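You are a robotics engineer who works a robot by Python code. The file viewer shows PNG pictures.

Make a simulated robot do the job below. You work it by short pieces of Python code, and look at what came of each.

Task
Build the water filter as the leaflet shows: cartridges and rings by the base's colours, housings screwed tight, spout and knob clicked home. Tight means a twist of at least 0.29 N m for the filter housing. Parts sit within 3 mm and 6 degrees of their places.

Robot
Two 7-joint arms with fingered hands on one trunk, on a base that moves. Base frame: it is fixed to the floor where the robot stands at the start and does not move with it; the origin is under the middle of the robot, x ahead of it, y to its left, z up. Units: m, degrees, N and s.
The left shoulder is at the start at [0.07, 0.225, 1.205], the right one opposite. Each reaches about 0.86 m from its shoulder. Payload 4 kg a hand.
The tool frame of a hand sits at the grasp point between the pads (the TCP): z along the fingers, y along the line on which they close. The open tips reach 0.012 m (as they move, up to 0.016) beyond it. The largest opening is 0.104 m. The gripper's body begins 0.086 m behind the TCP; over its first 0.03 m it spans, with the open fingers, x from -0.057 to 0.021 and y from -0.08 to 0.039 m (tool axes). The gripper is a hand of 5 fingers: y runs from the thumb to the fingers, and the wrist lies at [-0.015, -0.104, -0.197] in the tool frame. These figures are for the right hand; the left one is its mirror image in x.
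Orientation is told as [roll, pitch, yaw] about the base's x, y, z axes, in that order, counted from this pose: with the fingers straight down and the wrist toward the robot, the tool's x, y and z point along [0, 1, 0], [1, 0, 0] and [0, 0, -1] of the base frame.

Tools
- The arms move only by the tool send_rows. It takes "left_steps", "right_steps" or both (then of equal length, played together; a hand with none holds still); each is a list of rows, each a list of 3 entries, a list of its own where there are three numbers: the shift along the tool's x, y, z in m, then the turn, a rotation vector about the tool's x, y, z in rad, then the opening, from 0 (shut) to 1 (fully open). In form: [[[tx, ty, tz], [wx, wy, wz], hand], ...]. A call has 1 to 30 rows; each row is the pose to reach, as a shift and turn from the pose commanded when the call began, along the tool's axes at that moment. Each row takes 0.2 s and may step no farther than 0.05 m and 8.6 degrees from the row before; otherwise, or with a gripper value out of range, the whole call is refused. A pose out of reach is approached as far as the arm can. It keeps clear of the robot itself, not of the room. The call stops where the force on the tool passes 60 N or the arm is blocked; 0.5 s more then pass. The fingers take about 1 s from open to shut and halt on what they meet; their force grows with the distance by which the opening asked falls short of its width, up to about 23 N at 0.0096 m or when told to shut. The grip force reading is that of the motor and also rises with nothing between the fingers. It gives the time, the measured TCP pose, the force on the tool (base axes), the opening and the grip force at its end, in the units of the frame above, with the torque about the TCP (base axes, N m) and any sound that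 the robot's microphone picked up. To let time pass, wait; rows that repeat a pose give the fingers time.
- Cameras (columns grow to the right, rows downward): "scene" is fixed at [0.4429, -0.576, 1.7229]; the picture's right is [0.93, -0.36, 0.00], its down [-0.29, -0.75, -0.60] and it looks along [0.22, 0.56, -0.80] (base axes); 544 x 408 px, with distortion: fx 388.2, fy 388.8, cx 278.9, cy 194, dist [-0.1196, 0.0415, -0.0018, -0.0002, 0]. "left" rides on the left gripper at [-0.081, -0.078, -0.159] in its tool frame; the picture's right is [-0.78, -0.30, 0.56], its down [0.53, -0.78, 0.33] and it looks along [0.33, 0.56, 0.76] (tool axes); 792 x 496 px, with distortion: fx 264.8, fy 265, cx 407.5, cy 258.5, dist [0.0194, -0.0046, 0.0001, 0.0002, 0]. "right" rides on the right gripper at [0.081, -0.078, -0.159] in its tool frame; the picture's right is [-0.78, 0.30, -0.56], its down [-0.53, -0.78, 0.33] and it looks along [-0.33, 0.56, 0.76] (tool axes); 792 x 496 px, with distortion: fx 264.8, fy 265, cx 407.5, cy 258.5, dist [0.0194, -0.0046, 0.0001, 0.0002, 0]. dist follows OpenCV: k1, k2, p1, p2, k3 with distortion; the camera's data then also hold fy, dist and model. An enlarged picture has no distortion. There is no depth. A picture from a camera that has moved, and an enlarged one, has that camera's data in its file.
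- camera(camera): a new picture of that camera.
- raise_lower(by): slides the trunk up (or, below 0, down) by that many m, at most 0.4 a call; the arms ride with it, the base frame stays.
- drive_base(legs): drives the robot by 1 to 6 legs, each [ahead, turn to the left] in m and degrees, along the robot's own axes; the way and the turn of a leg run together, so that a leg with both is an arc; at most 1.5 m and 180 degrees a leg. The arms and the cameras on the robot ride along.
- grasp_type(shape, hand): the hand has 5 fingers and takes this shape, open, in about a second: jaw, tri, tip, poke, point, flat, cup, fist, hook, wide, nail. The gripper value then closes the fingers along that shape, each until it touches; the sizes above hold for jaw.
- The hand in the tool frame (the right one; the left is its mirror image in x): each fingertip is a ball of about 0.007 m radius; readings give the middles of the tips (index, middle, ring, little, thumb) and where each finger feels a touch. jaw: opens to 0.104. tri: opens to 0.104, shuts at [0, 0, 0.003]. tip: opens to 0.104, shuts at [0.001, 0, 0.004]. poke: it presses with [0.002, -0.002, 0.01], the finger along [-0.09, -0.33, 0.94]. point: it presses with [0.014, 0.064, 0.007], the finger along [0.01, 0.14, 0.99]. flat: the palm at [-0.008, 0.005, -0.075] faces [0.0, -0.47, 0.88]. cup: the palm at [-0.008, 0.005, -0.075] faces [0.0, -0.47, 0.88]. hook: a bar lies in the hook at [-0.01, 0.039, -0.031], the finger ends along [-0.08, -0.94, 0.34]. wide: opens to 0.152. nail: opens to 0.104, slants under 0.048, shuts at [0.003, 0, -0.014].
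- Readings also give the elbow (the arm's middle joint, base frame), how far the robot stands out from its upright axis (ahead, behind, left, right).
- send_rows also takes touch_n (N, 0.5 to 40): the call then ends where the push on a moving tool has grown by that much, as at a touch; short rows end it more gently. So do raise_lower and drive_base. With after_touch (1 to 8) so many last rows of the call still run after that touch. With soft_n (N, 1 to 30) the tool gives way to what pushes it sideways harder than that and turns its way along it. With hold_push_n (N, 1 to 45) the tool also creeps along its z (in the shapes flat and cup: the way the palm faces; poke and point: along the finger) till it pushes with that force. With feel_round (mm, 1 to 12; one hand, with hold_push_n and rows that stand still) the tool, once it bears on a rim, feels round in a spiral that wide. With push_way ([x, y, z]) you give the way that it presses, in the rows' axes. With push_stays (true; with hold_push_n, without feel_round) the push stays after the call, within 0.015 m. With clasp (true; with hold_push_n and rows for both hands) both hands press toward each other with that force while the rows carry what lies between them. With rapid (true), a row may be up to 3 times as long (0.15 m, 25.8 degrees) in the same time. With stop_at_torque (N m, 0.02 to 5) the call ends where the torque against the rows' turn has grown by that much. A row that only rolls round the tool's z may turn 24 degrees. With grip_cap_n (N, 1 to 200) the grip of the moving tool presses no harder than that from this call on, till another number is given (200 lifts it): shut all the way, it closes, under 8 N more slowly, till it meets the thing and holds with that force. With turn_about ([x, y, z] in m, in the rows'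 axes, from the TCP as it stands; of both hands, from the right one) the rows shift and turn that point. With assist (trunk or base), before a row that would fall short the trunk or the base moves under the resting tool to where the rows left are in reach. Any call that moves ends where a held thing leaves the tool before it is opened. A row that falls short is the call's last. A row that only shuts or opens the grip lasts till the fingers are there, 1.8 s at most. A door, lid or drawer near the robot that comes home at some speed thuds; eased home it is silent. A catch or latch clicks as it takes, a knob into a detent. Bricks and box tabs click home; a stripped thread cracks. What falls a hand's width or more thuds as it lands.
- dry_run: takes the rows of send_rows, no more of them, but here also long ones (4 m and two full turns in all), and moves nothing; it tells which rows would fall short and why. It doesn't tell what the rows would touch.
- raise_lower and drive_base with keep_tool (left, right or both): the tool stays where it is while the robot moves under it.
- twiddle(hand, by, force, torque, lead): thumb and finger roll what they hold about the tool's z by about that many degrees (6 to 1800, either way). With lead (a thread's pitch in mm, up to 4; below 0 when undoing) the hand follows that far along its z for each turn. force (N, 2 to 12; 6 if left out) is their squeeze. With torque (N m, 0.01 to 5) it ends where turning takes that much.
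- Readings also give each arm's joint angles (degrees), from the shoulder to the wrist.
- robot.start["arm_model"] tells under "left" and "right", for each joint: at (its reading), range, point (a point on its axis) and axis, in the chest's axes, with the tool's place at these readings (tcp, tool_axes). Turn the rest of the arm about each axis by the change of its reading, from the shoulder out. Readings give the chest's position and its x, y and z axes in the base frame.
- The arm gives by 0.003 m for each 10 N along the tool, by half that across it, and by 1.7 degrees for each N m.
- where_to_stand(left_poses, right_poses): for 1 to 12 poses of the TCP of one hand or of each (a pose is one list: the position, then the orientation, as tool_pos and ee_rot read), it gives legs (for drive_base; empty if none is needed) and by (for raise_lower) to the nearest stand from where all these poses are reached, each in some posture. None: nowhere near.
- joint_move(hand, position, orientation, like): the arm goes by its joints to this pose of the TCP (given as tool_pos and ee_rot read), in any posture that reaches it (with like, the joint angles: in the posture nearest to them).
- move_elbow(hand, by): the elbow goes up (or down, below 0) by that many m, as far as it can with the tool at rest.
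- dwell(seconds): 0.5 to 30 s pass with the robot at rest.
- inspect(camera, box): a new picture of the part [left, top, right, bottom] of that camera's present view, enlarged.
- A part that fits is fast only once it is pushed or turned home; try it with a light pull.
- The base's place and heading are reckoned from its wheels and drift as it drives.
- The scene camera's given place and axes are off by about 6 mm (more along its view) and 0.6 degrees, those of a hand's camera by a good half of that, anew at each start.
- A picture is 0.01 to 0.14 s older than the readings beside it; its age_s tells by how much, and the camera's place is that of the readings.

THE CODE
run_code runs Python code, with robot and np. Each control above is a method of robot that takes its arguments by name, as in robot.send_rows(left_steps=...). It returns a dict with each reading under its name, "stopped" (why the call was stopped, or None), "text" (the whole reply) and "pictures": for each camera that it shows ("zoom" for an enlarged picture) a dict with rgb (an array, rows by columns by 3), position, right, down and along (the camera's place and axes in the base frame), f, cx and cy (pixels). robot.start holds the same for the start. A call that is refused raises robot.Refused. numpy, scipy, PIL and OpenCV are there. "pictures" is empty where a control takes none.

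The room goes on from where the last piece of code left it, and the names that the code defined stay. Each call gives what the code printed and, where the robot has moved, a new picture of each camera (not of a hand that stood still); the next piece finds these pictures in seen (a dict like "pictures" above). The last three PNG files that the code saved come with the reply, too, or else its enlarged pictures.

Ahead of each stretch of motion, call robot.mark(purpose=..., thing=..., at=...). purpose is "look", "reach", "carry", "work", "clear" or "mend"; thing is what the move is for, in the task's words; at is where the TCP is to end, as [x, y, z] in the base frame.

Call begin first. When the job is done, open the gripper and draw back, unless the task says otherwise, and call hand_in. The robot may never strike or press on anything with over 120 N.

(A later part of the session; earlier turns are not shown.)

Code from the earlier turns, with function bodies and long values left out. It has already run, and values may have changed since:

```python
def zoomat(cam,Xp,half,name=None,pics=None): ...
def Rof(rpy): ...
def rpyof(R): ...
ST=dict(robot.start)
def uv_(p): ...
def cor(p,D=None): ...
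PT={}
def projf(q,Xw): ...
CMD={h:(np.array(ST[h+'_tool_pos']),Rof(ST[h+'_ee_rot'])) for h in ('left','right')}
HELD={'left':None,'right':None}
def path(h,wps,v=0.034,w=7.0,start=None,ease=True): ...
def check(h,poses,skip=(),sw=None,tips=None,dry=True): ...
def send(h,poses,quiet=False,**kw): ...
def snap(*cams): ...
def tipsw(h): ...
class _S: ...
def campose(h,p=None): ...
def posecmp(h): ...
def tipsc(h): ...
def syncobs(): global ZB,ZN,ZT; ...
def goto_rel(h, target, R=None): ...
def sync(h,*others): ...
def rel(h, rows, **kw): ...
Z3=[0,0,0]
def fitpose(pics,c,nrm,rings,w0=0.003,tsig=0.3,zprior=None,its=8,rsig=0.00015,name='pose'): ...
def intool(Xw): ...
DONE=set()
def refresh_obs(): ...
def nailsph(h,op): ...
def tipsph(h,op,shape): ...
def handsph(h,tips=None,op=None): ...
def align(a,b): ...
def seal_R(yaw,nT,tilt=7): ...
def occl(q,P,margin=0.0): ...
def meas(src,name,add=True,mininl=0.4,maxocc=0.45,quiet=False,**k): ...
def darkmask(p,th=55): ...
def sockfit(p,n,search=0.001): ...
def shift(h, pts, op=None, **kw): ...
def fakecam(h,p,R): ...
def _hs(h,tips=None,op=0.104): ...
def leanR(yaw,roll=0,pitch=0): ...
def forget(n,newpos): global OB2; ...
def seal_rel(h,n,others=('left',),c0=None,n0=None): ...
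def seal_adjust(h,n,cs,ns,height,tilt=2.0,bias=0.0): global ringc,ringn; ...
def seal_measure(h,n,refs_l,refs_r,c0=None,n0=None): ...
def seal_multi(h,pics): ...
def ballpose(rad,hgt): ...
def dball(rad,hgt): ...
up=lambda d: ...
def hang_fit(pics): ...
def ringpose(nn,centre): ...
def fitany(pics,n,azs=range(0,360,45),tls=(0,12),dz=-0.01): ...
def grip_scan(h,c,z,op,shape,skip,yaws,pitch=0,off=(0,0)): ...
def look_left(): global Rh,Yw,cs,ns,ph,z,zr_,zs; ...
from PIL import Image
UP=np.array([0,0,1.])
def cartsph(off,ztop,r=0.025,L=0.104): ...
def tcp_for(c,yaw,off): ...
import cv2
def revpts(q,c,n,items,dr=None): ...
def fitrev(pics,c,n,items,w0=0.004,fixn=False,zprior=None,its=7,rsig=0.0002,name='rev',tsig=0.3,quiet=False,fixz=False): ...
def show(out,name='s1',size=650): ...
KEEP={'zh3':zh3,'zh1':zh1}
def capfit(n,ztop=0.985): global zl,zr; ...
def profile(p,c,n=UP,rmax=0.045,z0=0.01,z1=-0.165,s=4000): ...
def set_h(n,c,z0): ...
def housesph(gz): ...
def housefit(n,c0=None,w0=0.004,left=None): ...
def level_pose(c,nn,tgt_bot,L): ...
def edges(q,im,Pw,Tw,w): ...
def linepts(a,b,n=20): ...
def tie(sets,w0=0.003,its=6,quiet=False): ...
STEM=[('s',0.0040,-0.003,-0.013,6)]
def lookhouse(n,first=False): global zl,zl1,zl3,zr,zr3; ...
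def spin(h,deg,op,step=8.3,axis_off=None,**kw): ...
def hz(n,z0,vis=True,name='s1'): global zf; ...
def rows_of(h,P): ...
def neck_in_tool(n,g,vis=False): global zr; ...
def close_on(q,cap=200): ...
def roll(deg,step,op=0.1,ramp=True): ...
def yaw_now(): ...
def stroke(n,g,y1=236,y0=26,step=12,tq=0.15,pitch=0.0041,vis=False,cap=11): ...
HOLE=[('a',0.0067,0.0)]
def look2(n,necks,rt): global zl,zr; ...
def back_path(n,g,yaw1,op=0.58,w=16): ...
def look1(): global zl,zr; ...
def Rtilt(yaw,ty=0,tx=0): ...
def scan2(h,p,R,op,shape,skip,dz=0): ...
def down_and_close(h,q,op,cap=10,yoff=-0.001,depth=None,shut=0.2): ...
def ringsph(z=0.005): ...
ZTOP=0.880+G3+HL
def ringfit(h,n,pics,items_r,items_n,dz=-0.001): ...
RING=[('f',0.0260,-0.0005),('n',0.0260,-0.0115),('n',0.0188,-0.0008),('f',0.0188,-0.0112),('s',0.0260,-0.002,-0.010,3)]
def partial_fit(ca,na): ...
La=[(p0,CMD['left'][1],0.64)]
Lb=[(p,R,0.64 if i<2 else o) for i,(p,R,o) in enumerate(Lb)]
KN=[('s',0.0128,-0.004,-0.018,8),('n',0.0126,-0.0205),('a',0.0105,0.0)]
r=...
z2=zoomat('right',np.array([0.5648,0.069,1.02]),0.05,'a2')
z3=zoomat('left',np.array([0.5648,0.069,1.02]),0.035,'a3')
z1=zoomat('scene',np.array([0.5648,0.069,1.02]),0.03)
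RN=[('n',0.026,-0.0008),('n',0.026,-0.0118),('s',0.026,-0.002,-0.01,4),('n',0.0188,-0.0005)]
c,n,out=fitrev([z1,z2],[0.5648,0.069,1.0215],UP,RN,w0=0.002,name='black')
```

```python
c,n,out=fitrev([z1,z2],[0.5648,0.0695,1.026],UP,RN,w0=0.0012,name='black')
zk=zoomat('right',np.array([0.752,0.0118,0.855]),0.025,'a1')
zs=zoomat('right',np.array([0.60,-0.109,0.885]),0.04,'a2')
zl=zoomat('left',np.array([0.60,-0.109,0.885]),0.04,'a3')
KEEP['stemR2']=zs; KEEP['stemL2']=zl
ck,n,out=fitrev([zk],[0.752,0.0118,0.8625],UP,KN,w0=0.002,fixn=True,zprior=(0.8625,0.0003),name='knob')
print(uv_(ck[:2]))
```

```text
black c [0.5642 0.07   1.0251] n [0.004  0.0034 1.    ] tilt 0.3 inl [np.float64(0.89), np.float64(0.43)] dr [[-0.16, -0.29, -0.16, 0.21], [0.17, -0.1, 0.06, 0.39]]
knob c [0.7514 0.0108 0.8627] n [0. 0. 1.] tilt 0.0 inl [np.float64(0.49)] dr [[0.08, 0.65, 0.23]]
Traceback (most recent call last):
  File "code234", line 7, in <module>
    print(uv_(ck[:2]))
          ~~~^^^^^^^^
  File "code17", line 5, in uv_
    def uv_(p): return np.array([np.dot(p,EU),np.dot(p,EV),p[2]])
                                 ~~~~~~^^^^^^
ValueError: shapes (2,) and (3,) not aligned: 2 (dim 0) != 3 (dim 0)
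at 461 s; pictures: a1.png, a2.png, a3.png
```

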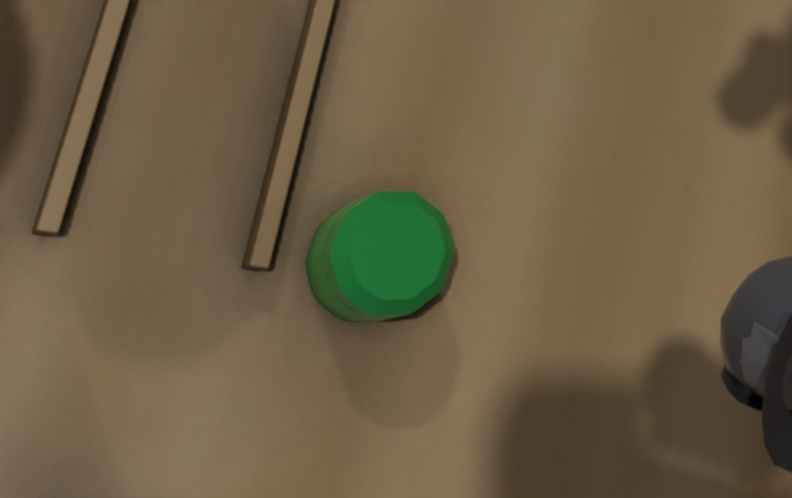

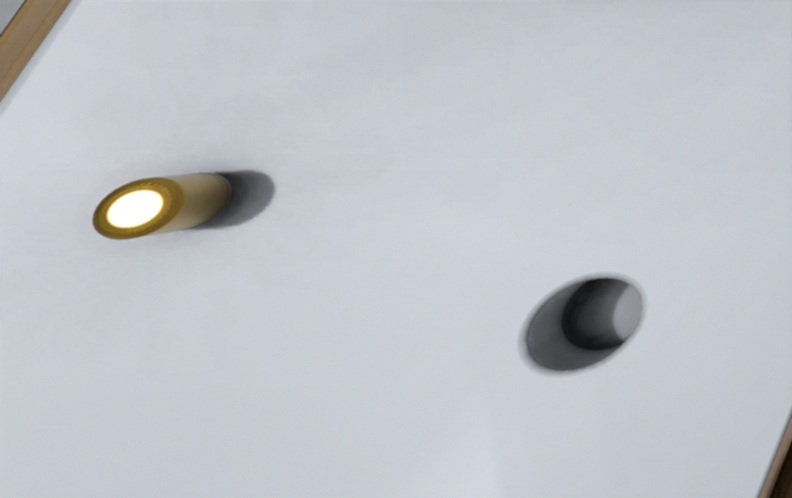

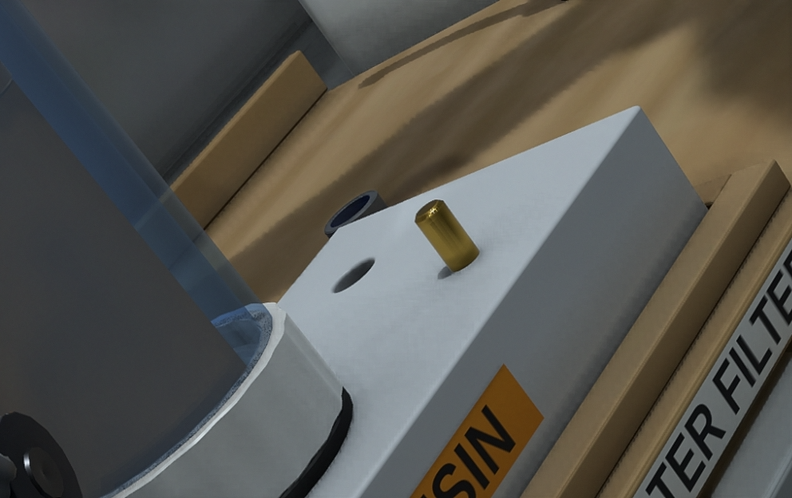

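```python
DONE.append('black') if isinstance(DONE,list) else None
ck=np.array([0.7515,0.0112,0.8627])
print('knob'); grip_scan('right',ck,0.857,0.044,'tri',('knob','table'),[60,70,80,88,95,103],off=(-0.0025,0.001))
print('stem'); grip_scan('right',PT['stem'],0.897,0.040,'tri',('stem','table','base'),[-30,-15,0,10,20,30,45,60,80,100],off=(-0.0025,0.001))
print(ST['right_fingertips'])
```

```text
knob
  60 [(-0.0031, 'H3', 15), (0.0035, 'rails', 32)] sw (0, 120) (0.0504, 'H3')
  70 [(0.0026, 'H3', 15), (0.0066, 'rails', 32)] sw (0, 120) (0.0596, 'H3')
  80 [(0.01, 'rails', 32), (0.0169, 'H3', 15)] sw (0, 120) (0.0685, 'H3')
  88 [(0.0117, 'rails', 25), (0.0275, 'hold1', 31)] sw (0, 120) (0.0735, 'H3')
  95 [(0.0084, 'rails', 25), (0.0297, 'hold1', 31)] sw (0, 120) (0.0755, 'H3')
  103 [(0.0048, 'rails', 25), (0.0329, 'hold1', 31)] sw (0, 120) (0.0778, 'H3')
stem
  -30 [(0.0163, 'H3', 12), (0.0294, 's3', 32)] sw (0, 120) (0.0688, 'H3')
  -15 [(0.0209, 'H3', 13), (0.0329, 'orange', 13)] sw (0, 120) (0.0846, 'H3')
  0 [(0.02, 'H3', 14), (0.0289, 's3', 25)] sw (0, 120) (0.097, 'H3')
  10 [(0.0171, 'H3', 14), (0.0245, 's3', 25)] sw (0, 120) (0.1045, 'H3')
  20 [(0.0139, 'H3', 20), (0.0204, 's3', 25)] sw (0, 120) (0.1112, 'H3')
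  30 [(0.0077, 'H3', 22), (0.0169, 's3', 25)] sw (0, 120) (0.1169, 'H3')
  45 [(-0.002, 'H3', 22), (0.0084, 'orange', 22)] sw (0, 120) (0.1235, 'H3')
  60 [(-0.0082, 'H3', 22), (0.0022, 'orange', 22)] sw (0, 120) (0.1275, 'H3')
  80 [(-0.0074, 'H3', 22), (0.003, 'orange', 22)] sw (0, 120) (0.1286, 'H3')
  100 [(-0.0083, 'H3', 36), (0.0022, 'orange', 36)] sw (10, 120) (0.1248, 'H3')
[[0.0087, 0.0298, 0.004], [-0.0086, 0.0307, 0.004], [-0.0252, -0.0067, -0.0539], [-0.0369, -0.0083, -0.062], [0.0, -0.0312, 0.0023]]
at 461 s; pictures: none, as the robot has not moved
```

```python
g=tcp_for(ck,88,(0,0.001))+[0,0,0.8575]
P=path('right',[(g+[0,0,0.05],88,0.44),(g,88,0.44)])
check('right',P,skip=('knob','table'))
robot.mark(purpose='reach',thing='green knob',at=g.tolist())
r=send('right',P,touch_n=None) if False else send('right',P)
sync('right','scene')
zk=zoomat('right',ck-[0,0,0.008],0.025,'a1')
c,n,out=fitrev([zk],ck,UP,[('s',0.0128,-0.004,-0.018,8),('n',0.0128,-0.0208),('f',0.0128,-0.003),('a',0.0100,0.0)],w0=0.002,fixn=True,zprior=(0.8627,0.0004),name='knob'); show(out,'a2')
p,R=CMD['right']; print('in tool',R.T@(c-p))
```

```text
8 rows; clearance: [('hand', 'rails', 0.0144, 7, 25), ('hand', 'hold1', 0.0283, 7, 31), ('hand', 'H3', 0.0341, 7, 15), ('arm', 'shelf', 0.0829, 1, 12), ('hand', 'shelf', 0.1017, 2, 0), ('arm', 'H3', 0.1047, 7, 13)]
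end q [ 54.  33. -77.  65.  99. -47. -60.]
dry: every row is in reach
right fingertips at the last pose, as now bent (base frame): [[0.744, 0.041, 0.854], [0.762, 0.04, 0.854], [0.777, 0.003, 0.913], [0.789, 0.001, 0.92], [0.751, -0.021, 0.855]]
t 462.8 | tool_pos [0.7515, 0.0104, 0.8588] | ee_rot [0.0, 0.5, 88.0] | force [-0.3, -0.5, 0.1] | wrist_torque [0.03, 0.02, 0.0] | opening 0.0458 | gripper_force 0.0 | joint angles [54.8, 33.1, -77.8, 65.3, 99.1, -47.1, -59.4] | elbow [0.5461, -0.2895, 1.1671]
   > right joints allow a turn about the tool's z of: [20.0, -50.0]
   cmd [0.7515 0.0102 0.8575] [ 0.  0. 88.]
right at [0.751  0.0111 0.8593] [-0.09  0.3  87.92]
knob c [0.7525 0.0126 0.8636] n [0. 0. 1.] tilt 0.0 inl [np.float64(0.79)] dr [[0.18, 0.44, 0.03, -0.04]]
in tool [-0.0014  0.0015 -0.0043]
at 463 s; pictures: scene, right, a1.png, a2.png
```

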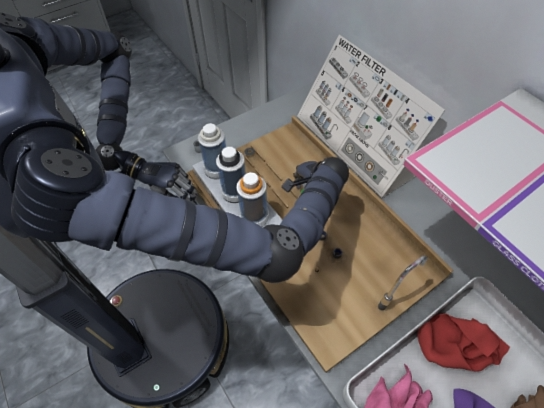

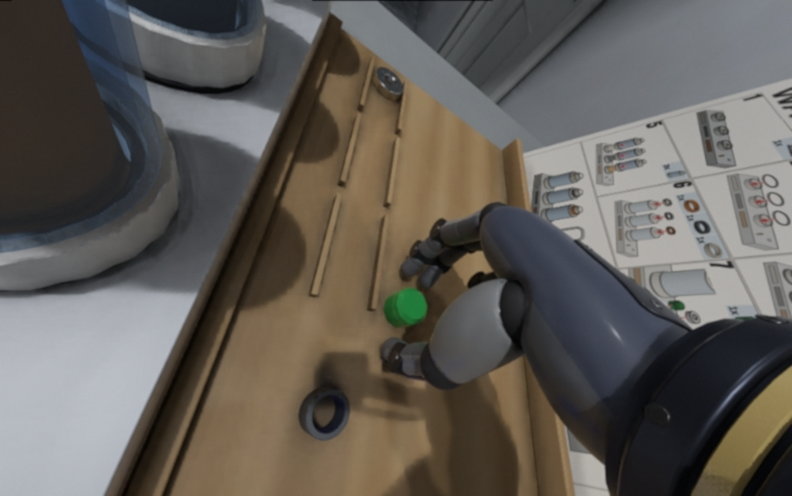

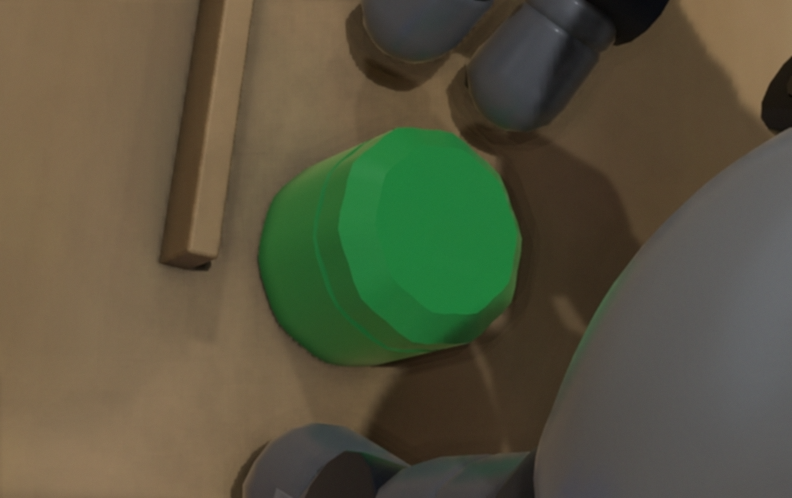

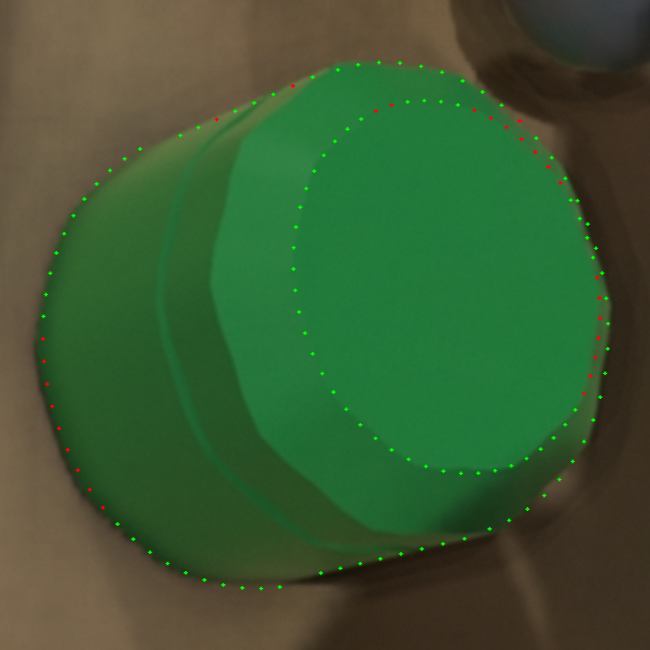

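```python
KEEP['collarC']=zoomat('right',np.array([0.657,0.226,0.848]),0.03,'a3')
r=rel('right',[[[-0.0014,0.0005,0.002],Z3,0.36],[[-0.0014,0.0005,0.002],Z3,0.0]],grip_cap_n=20)
if ST['right_gripper_force']<10: r=rel('right',[[Z3,Z3,0.0]])
print(ST['right_fingertips'],r.get('right_touch'))
KNI=[('s',0.0129,-0.006,-0.019,8),('n',0.013,-0.0210),('f',0.0128,-0.003),('a',0.0100,0.0)]
zk=zoomat('right',c-[0,0,0.008],0.025,'a1')
c,n,out=fitrev([zk],c,UP,KNI,w0=0.002,zprior=(0.8633,0.0004),name='knob',tsig=0.02); show(out,'a2')
p,R=CMD['right']; print('in tool',R.T@(c-p),R.T@n)
```

```text
t 464.5 | tool_pos [0.7537, 0.0095, 0.8579] | ee_rot [0.0, 0.5, 88.0] | force [-0.2, 0.0, 0.8] | wrist_torque [-0.01, -0.01, -0.03] | opening 0.0205 | gripper_force 9.1 | joint angles [54.9, 32.7, -77.6, 64.4, 99.3, -47.3, -60.0] | elbow [0.5479, -0.2879, 1.1614]
   > right_touch: [-, [-0.0062, 0.0077, 0.0033], -, -, [0.0012, -0.015, 0.0031]]
   > right joints allow a turn about the tool's z of: [20.0, -50.0]
right at [0.7527 0.0115 0.8562] [-0.2   0.29 87.97]
t 465.2 | tool_pos [0.7537, 0.0094, 0.8577] | ee_rot [0.0, 0.5, 87.9] | force [0.3, -0.6, -0.3] | wrist_torque [0.02, -0.01, -0.02] | opening 0.0178 | gripper_force 14.2 | joint angles [54.9, 32.7, -77.6, 64.4, 99.3, -47.3, -60.1] | elbow [0.5479, -0.2879, 1.1614]
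   > left_mean force: [-0.54, -0.16, 0.01]
   > right_mean force: [-0.41, 0.09, 0.12]
   > right_touch: [[0.0082, 0.011, 0.0037], [-0.0058, 0.009, 0.0021], -, -, [0.0011, -0.0147, 0.0011]]
   > right joints allow a turn about the tool's z of: [20.0, -50.0]
right at [0.7527 0.0113 0.856 ] [-0.2   0.3  87.96]
[[0.0089, 0.0155, 0.004], [-0.0098, 0.0118, 0.0027], [-0.0241, -0.0073, -0.0621], [-0.0363, -0.0069, -0.0668], [-0.0002, -0.0185, 0.0031]] [[0.0082, 0.011, 0.0037], [-0.0058, 0.009, 0.0021], None, None, [0.0011, -0.0147, 0.0011]]
knob c [0.75   0.0109 0.8635] n [-0.0627  0.0685  0.9957] tilt 5.3 inl [np.float64(0.76)] dr [[-0.05, 0.06, -0.03, 0.08]]
in tool [ 0.0026 -0.0005 -0.0075] [ 0.0615  0.061  -0.9962]
at 465 s; pictures: scene, right, a3.png, a1.png, a2.png
```

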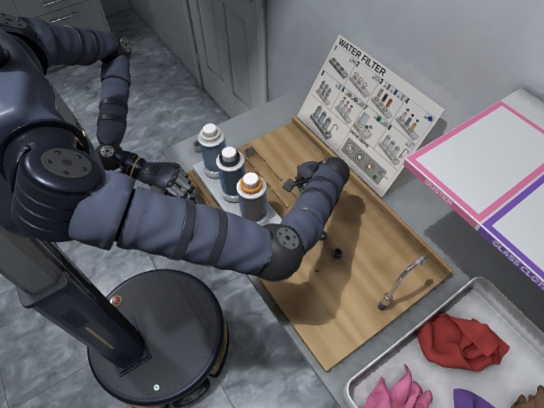

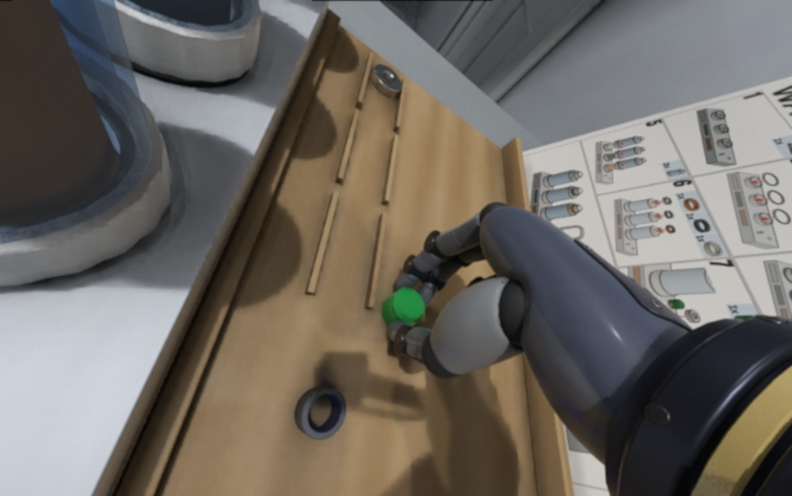

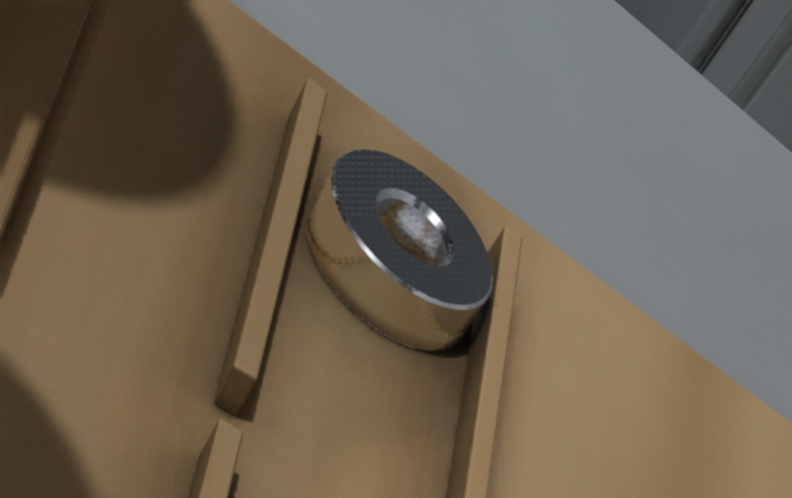

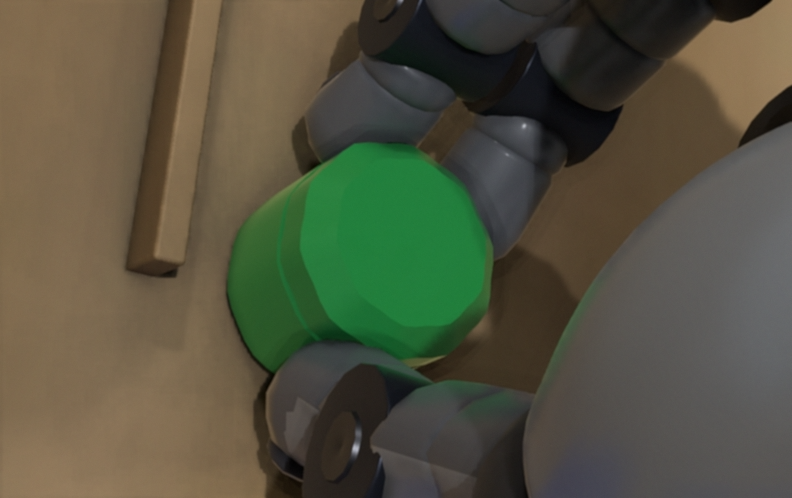

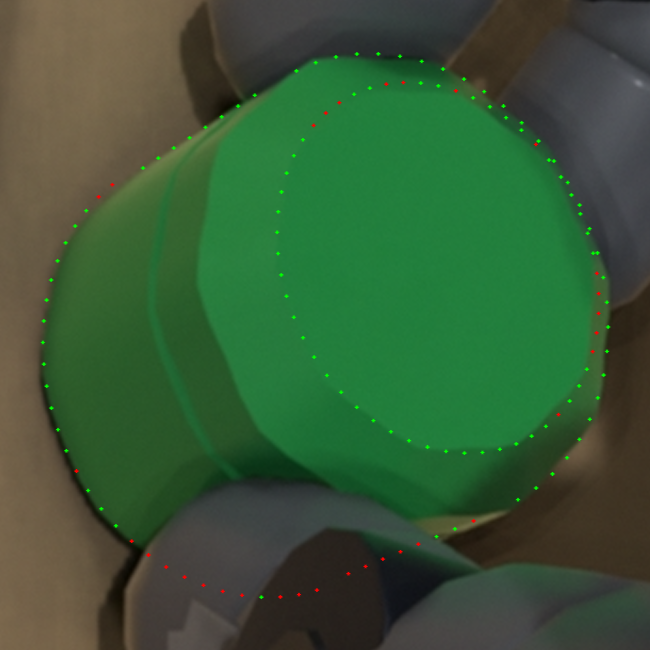

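```python
kc,kn=R.T@(c-p),R.T@n
HELD['right']=np.array([[kc[0],kc[1],0.002,0.015]])
def pose_for(kc,kn,L,tgt_bot,yaw,h='right'):
    """tool pose that puts the held thing's axis upright with its bottom centre at tgt_bot"""
    R0_=Rof([0,0,yaw]); Rn=align(R0_@kn,UP)@R0_
    return np.array(tgt_bot)-Rn@(kc-kn*L),Rn
kn_h=(kn+np.array([0,0,-1.]))/2*0+kn
ph,Rh=pose_for(kc,kn,0.0215,[0.5752,-0.1078,0.904],-5)
print(ph,rpyof(Rh))
P=path('right',[([0.7527,0.008,0.885],88),([0.735,-0.06,0.925],75),([0.67,-0.13,0.94],42),([0.60,-0.128,0.935],8),(ph,Rh)])
check('right',P,skip=('knob','table'))
```

```text
[ 0.576  -0.11    0.9179] [ 3.5344 -3.4984 -5.108 ]
17 rows; clearance: [('held', 'stem', 0.0049, 16, 0), ('held', 'rails', 0.008, 0, 0), ('hand', 'stem', 0.0116, 16, 32), ('hand', 'rails', 0.0134, 0, 25), ('held', 'base', 0.0209, 16, 0), ('hand', 'base', 0.0255, 16, 39)]
end q [ 31.  60. -79. 134.  -1. -83. 101.]
dry: every row is in reach
right fingertips at the last pose, as now bent (base frame): [[0.593, -0.103, 0.916], [0.588, -0.12, 0.916], [0.564, -0.138, 0.978], [0.563, -0.15, 0.983], [0.559, -0.109, 0.914]]
at 465 s; pictures: scene
```

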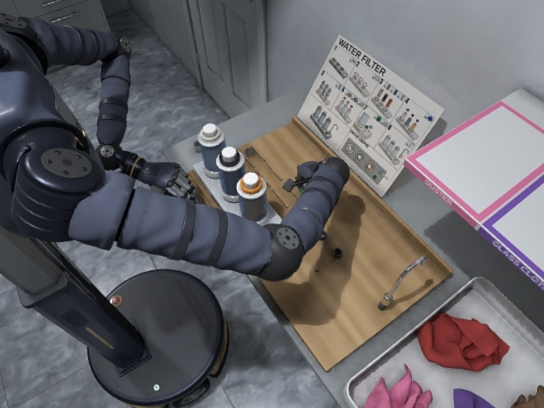

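```python
robot.mark(purpose='carry',thing='green knob',at=[0.5752,-0.1078,0.895])
r=send('right',P)
sync('right','left','scene')
print(r.get('right_touch'),ST['right_fingertips'])
X=np.array([0.5752,-0.1078,0.903])
zr=zoomat('right',X,0.03,'a1'); zl=zoomat('left',X,0.03,'a2'); zs=zoomat('scene',X,0.03,'a3')
```

```text
t 469.0 | tool_pos [0.5769, -0.1086, 0.9175] | ee_rot [3.4, -3.2, -5.4] | force [0.1, 0.2, -0.4] | wrist_torque [0.02, 0.0, -0.04] | opening 0.0165 | gripper_force 13.5 | joint angles [26.8, 58.9, -74.2, 134.0, -0.4, -83.3, 98.1] | elbow [0.4275, -0.4303, 1.1582]
   > right_touch: [[0.0083, 0.0108, 0.0026], [-0.0063, 0.0076, 0.0047], -, -, [0.0006, -0.0126, 0.0017]]
   > right joints allow a turn about the tool's z of: [40.0, -70.0]
   cmd [ 0.576  -0.11    0.9179] [ 3.53 -3.5  -5.11]
right at [ 0.5765 -0.1084  0.9177] [ 3.41 -3.23 -5.25]
[[0.0083, 0.0108, 0.0026], [-0.0063, 0.0076, 0.0047], None, None, [0.0006, -0.0126, 0.0017]] [[0.0089, 0.0155, 0.004], [-0.0097, 0.0098, 0.003], [-0.0255, -0.0035, -0.0663], [-0.037, -0.0049, -0.07], [0.0012, -0.0169, 0.0013]]
at 469 s; pictures: scene, right, a1.png, a2.png, a3.png
```

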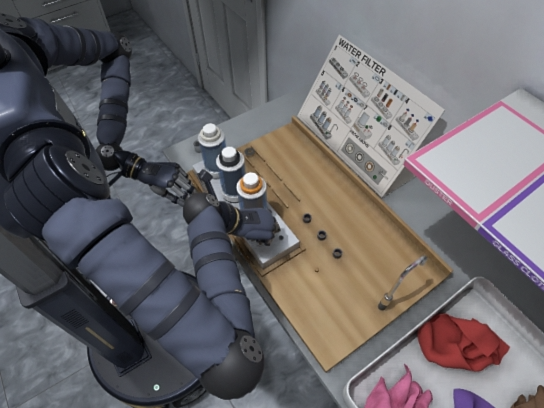

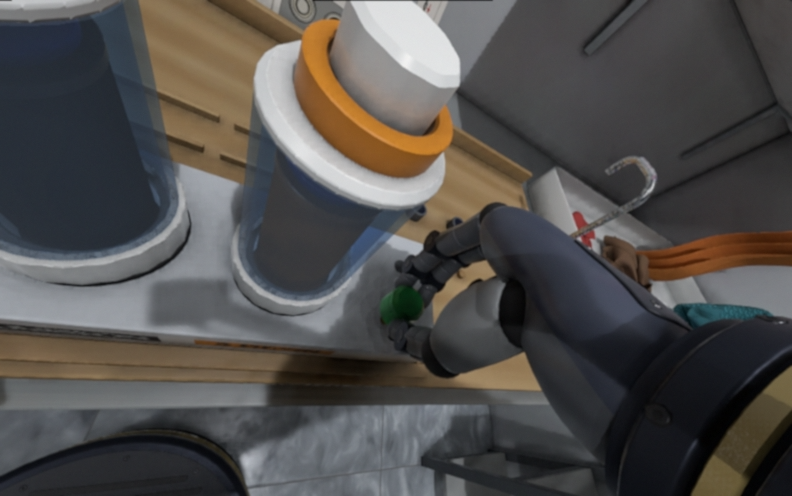

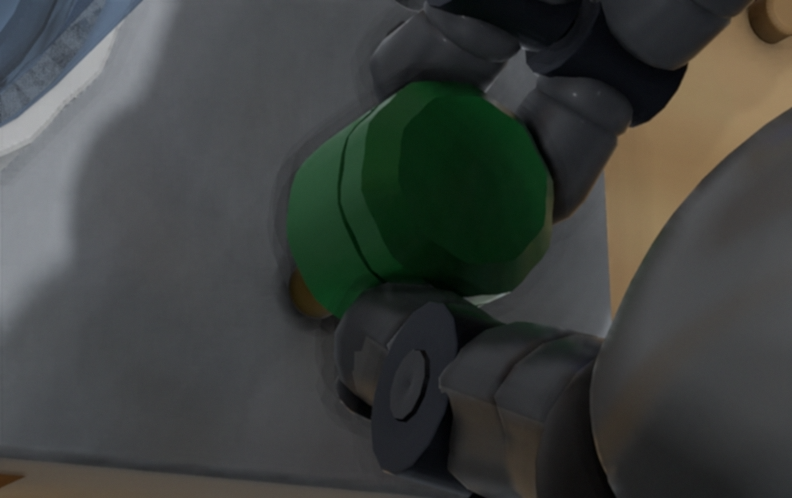

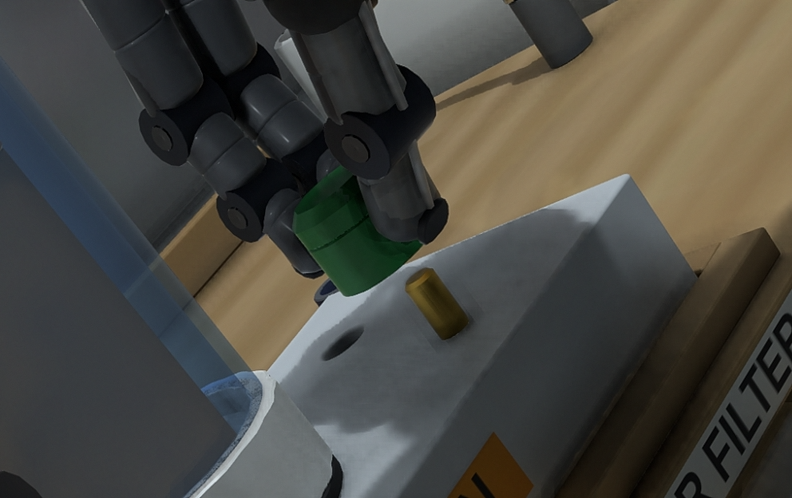

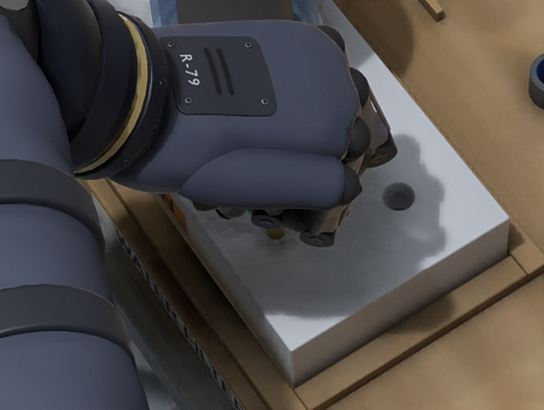

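```python
zl6=zoomat('left',X,0.02)
zl3=zoomat('left',np.array([0.5874,-0.0284,0.96]),0.10)
zr3=zoomat('right',np.array([0.5874,-0.0284,0.92]),0.06)
print(PT['stem'],PT['hole'])
o1=tie([(zl6,[(PT['stem'],STEM),(PT['hole'],HOLE)])])
show(o1,'a1')
p,R=CMD['right']
c0=p+R@kc; n0=R@kn
KL=[('s',0.0129,-0.009,-0.0195,8),('n',0.013,-0.0210),('n',0.0129,-0.0075)]
KR=[('s',0.0129,-0.006,-0.019,8),('n',0.013,-0.0210),('f',0.0128,-0.003),('a',0.0100,0.0),('n',0.0129,-0.0075)]
c,n,out=fitrev([zr,zl6],c0,n0,[KR,KL],w0=0.002,name='knob'); show(out,'a2')
print('bottom',c-n*0.0215,'in tool',R.T@(c-p),R.T@n)
Image.fromarray(profile(zl6,np.r_[PT['stem'][:2],0.93],rmax=0.025,z0=0.0,z1=-0.055,s=12000)).save('a3.png')
```

```text
[ 0.5752 -0.1078  0.8958] [ 0.6292 -0.111   0.88  ]
tie [ 0.1  -0.15  0.51 -0.91 -1.49 -0.66] [0.83, 0.98]
knob c [ 0.5771 -0.1051  0.9248] n [0.0173 0.0165 0.9997] tilt 1.4 inl [np.float64(0.83), np.float64(0.7)] dr [[-0.12, 0.3, 0.1, -0.09, 0.07], [-0.07, -0.21, 0.09]]
bottom [ 0.5767 -0.1054  0.9033] in tool [ 0.0038  0.0007 -0.0068] [ 0.0773  0.072  -0.9944]
at 469 s; pictures: a1.png, a2.png, a3.png
```

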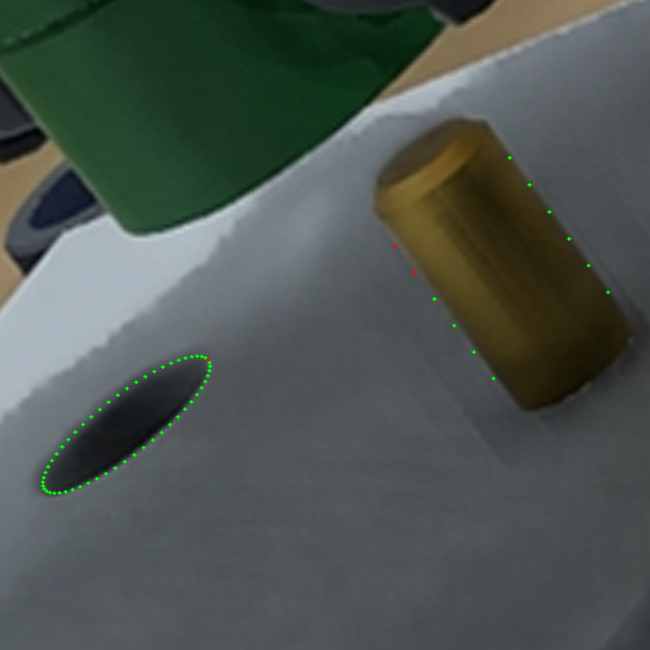

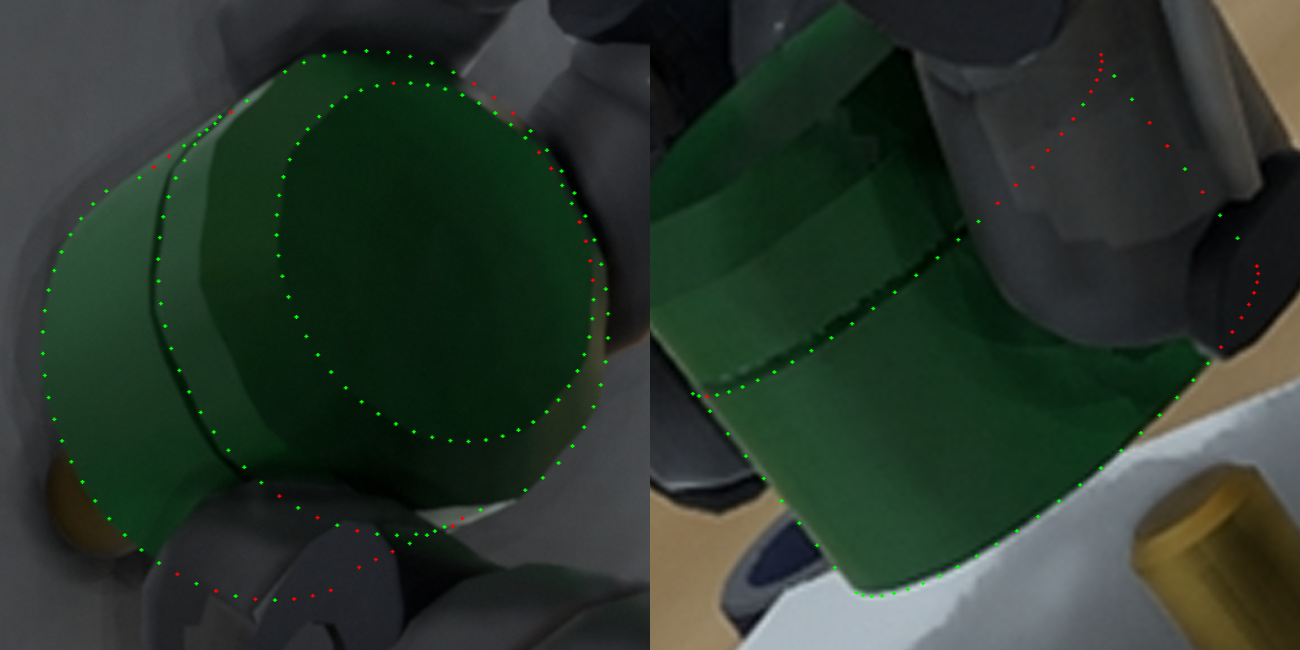

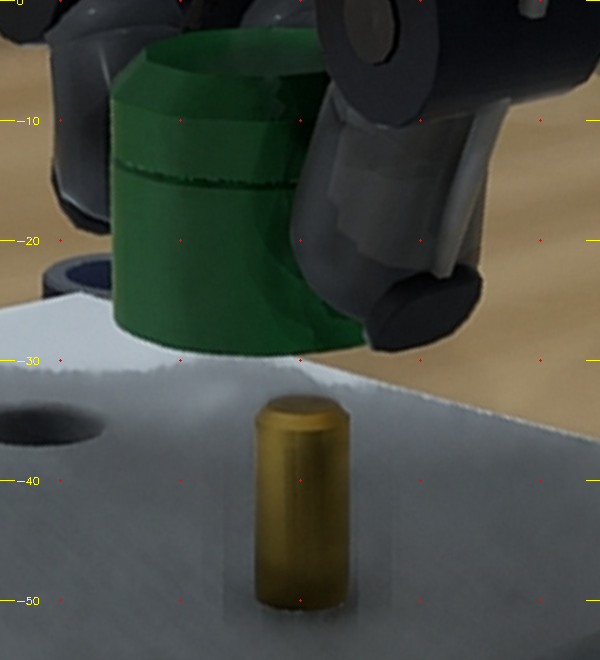

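```python
zr4=zoomat('right',np.array([0.5874,-0.0284,0.96]),0.10)
H3c=np.r_[PT['n3'][:2],ZTOP]
o2=tie([(zr3,[(H3c,[('n',0.0378,-0.1565),('s',0.0347,-0.09,-0.13,10)])]),(zr,[(np.r_[PT['stem'][:2],0.880],[('n',0.004,0.0)])])],w0=0.0015)
show(o2,'a1')
c,n,out=fitrev([zr,zl6],c,n,[KR,KL],w0=0.0012,name='knob')
print('bottom',c-n*0.0215,'in tool',R.T@(c-p),R.T@n)
q=cor(zr); im=zr['rgb'].copy(); th=np.linspace(0,2*np.pi,40)
for u,v in projf(q,np.c_[PT['stem'][0]+0.004*np.cos(th),PT['stem'][1]+0.004*np.sin(th),np.full(40,0.880)]): cv2.circle(im,(int(u*16),int(v*16)),10,(255,0,0),-1,cv2.LINE_AA,4)
Image.fromarray(np.clip(im[220:370,240:420].astype(float)*2,0,255).astype(np.uint8)).resize((900,750),Image.BICUBIC).save('a2.png')
```

```text
tie [ 0.09 -0.44 -0.72  0.46  0.42 -0.78] [0.9, 0.33]
knob c [ 0.5766 -0.1051  0.9249] n [0.0211 0.0173 0.9996] tilt 1.6 inl [np.float64(0.86), np.float64(0.66)] dr [[0.08, 0.2, 0.04, -0.13, 0.02], [0.14, -0.16, 0.16]]
bottom [ 0.5761 -0.1054  0.9034] in tool [ 0.0038  0.0002 -0.0069] [ 0.0785  0.0757 -0.994 ]
at 469 s; pictures: a1.png, a2.png
```

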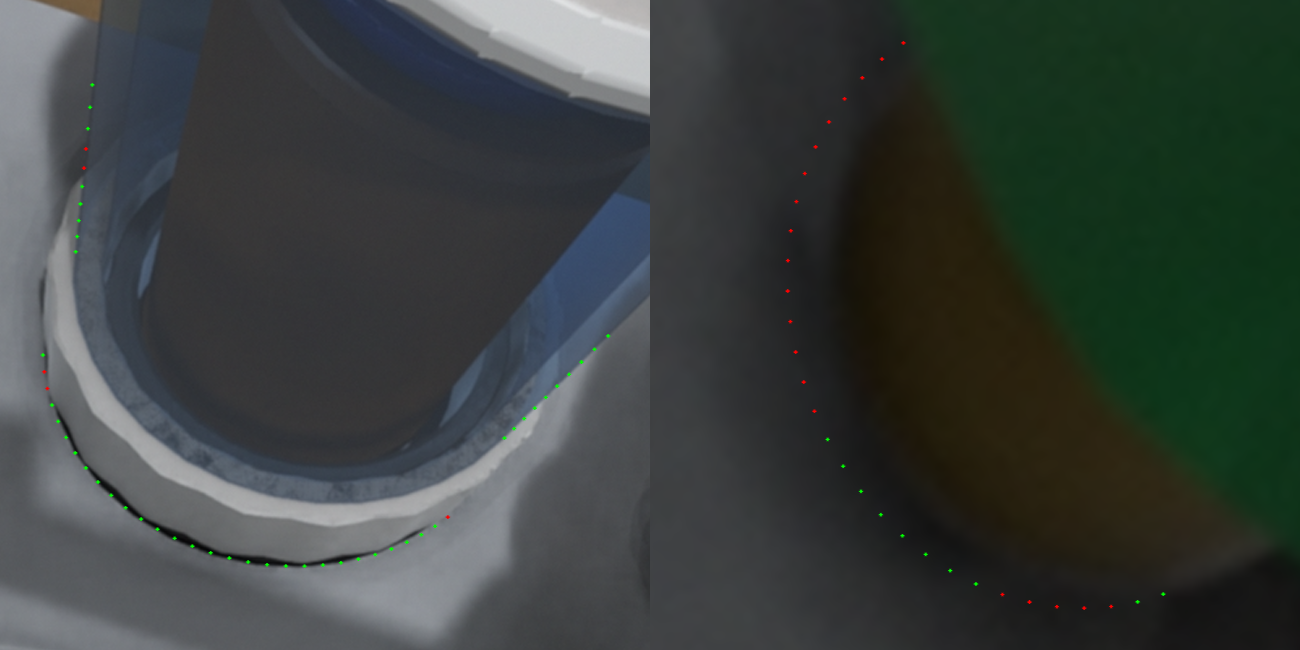

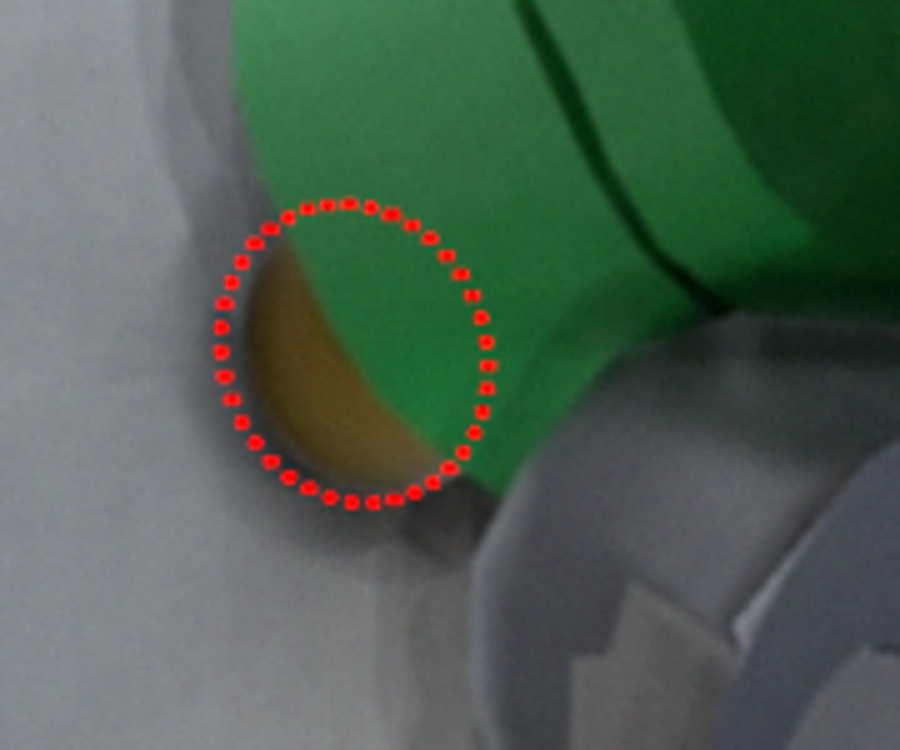

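```python
p,R=CMD['right']
bot=np.array([0.5764,-0.1052,0.9034]); A=align(n,UP)
def kp(z): return np.array([PT['stem'][0],PT['stem'][1],z])+A@(p-bot),A@R,0.0
P=[kp(z) for z in (0.9005,0.8985,0.896,0.893,0.890,0.887,0.884,0.881,0.879)]
r=send('right',P,touch_n=5)
sync('right','left')
print(r['text'][-700:])
X=np.array([0.5752,-0.1078,0.895])
zr=zoomat('right',X,0.03,'a1'); zl6=zoomat('left',X,0.02,'a2')
Image.fromarray(profile(zl6,np.r_[PT['stem'][:2],0.92],rmax=0.025,z0=0.0,z1=-0.05,s=12000)).save('a3.png')
```

```text
STOPPED: stopped in row 9 (right hand): the force on the tool changed by as much as was asked; the commanded pose now lies on the row's line, as far along as the tool got
t 471.6 | tool_pos [0.5753, -0.1139, 0.8966] | ee_rot [4.8, -4.4, -5.3] | force [2.9, 2.9, -0.7] | wrist_torque [0.0, -0.01, 0.0] | opening 0.0169 | gripper_force 20.2 | joint angles [23.6, 59.1, -75.1, 131.1, -5.7, -79.0, 101.0] | elbow [0.4172, -0.432, 1.157]
   > right_touch: [[0.0085, 0.0119, 0.003], [-0.0069, 0.0085, 0.0035], -, -, [0.0011, -0.0125, 0.0023]]
   > right joints allow a turn about the tool's z of: [50.0, -70.0]
   > heard: snap
   > stopped in row 9 (right hand): the force on the tool changed by as much as was asked; the commanded pose now lies on the row's line, as far along as the tool got
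   cmd [ 0.5753 -0.1139  0.8966] [ 4.8 -4.4 -5.3]
right at [ 0.5749 -0.1116  0.8951] [ 4.77 -4.45 -5.27]
]
right_touch: [[0.0085, 0.0119, 0.003], [-0.0069, 0.0085, 0.0035], -, -, [0.0011, -0.0125, 0.0023]]
right_joint angles: [23.6, 59.1, -75.1, 131.1, -5.7, -79.0, 101.0]
right_elbow: [0.4172, -0.432, 1.157]
right joints allow a turn about the tool's z of: [50.0, -70.0]
trunk travel left (down, up): [-0.82, 0.12]
robot x, y, heading: [0.1613, 0.0146, 13.1]
stands out: [0.42, 0.27, 0.461, 0.566]
chest position: [0.1611, 0.0186, 1.3244]
chest axes: [[0.9738, 0.2272, -0.0005], [-0.2272, 0.9738, -0.0002], [0.0005, 0.0003, 1.0]]
heard: snap
stopped in row 9 (right hand): the force on the tool changed by as much as was asked; the commanded pose now lies on the row's line, as far along as the tool got
at 472 s; pictures: scene, right, a1.png, a2.png, a3.png
```

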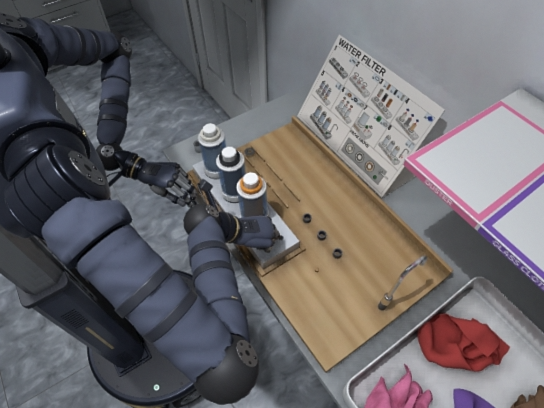

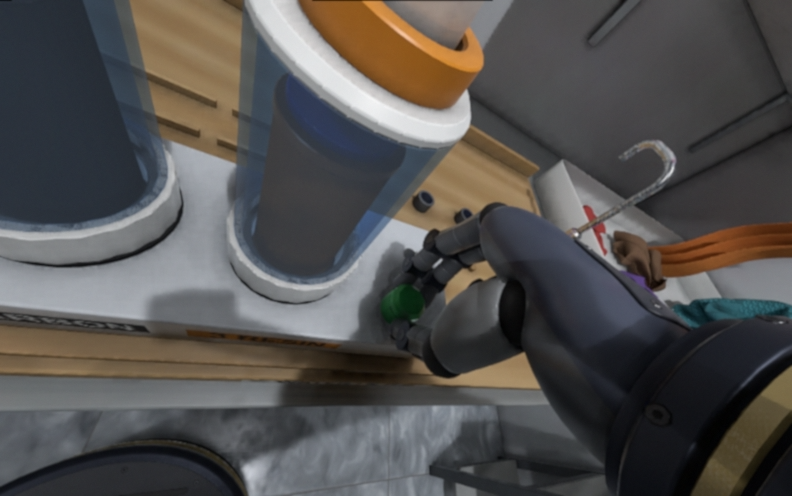

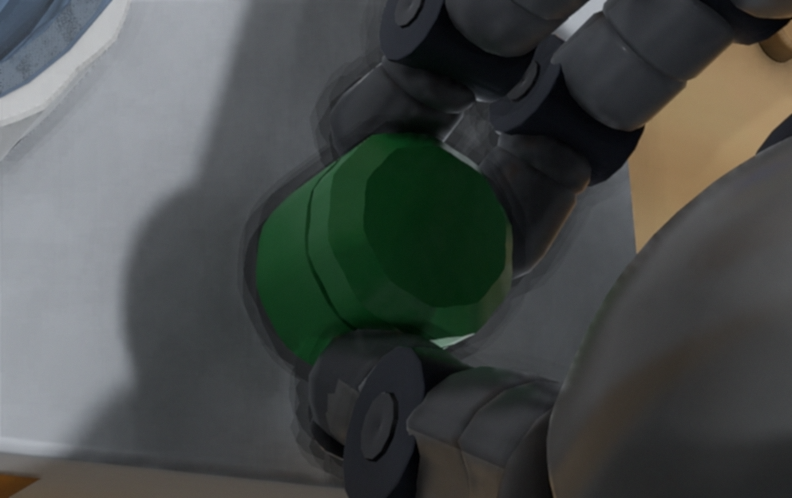

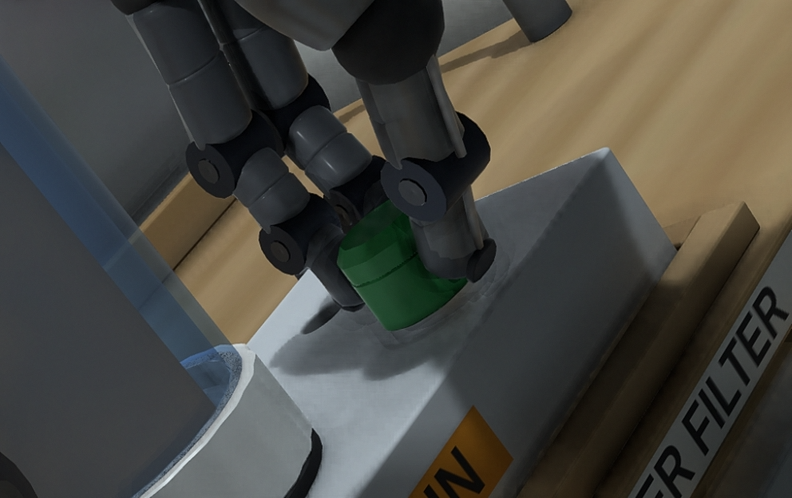

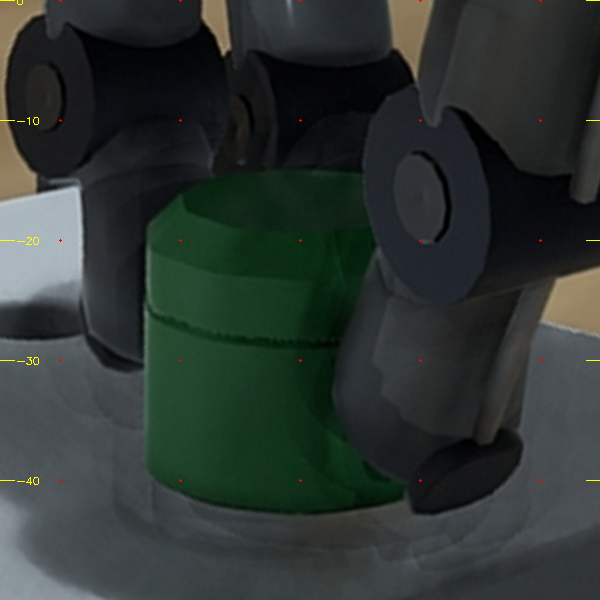

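```python
c,n,out=fitrev([zr,zl6],[0.5752,-0.1078,0.902],UP,[KR,KL],w0=0.0015,name='knob'); kseat=c.copy()
robot.mark(purpose='work',thing='green knob',at=(CMD['right'][0]+[0,0,0.001]).tolist())
r=shift('right',[[0,0,0.0007],[0,0,0.0014],[0,0,0.002]],touch_n=3)
snap('left'); zr=zoomat('right',X,0.03); zl6=zoomat('left',X,0.02,'a2')
c,n,out=fitrev([zr,zl6],kseat,UP,[KR,KL],w0=0.0015,name='knob')
Image.fromarray(profile(zl6,np.r_[PT['stem'][:2],0.92],rmax=0.025,z0=0.0,z1=-0.05,s=12000)).save('a3.png')
```

```text
knob c [ 0.5767 -0.1089  0.9019] n [0.0117 0.0029 0.9999] tilt 0.7 inl [np.float64(0.83), np.float64(0.75)] dr [[0.2, 0.31, 0.15, -0.03, 0.08], [0.06, -0.06, 0.18]]
STOPPED: stopped in row 3 (right hand): the force on the tool changed by as much as was asked; the commanded pose now lies on the row's line, as far along as the tool got
t 472.7 | tool_pos [0.5754, -0.1136, 0.8967] | ee_rot [4.8, -4.4, -5.3] | force [3.5, 0.8, 0.4] | wrist_torque [-0.03, -0.02, 0.04] | opening 0.0162 | gripper_force 20.3 | joint angles [23.5, 59.1, -75.0, 131.1, -5.7, -78.9, 100.9] | elbow [0.4172, -0.432, 1.157]
   > right_touch: [[0.0078, 0.0122, 0.0025], [-0.0064, 0.0086, 0.004], -, -, [-0.0003, -0.0122, 0.0024]]
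   > right joints allow a turn about the tool's z of: [50.0, -70.0]
   > stopped in row 3 (right hand): the force on the tool changed by as much as was asked; the commanded pose now lies on the row's line, as far along as the tool got
right at [ 0.5749 -0.1113  0.8951] [ 4.79 -4.44 -5.22]
knob c [ 0.5767 -0.1088  0.9019] n [0.0075 0.0027 1.    ] tilt 0.5 inl [np.float64(0.82), np.float64(0.74)] dr [[0.15, 0.3, 0.16, -0.03, 0.01], [0.05, -0.06, 0.19]]
at 473 s; pictures: scene, a2.png, a3.png
```

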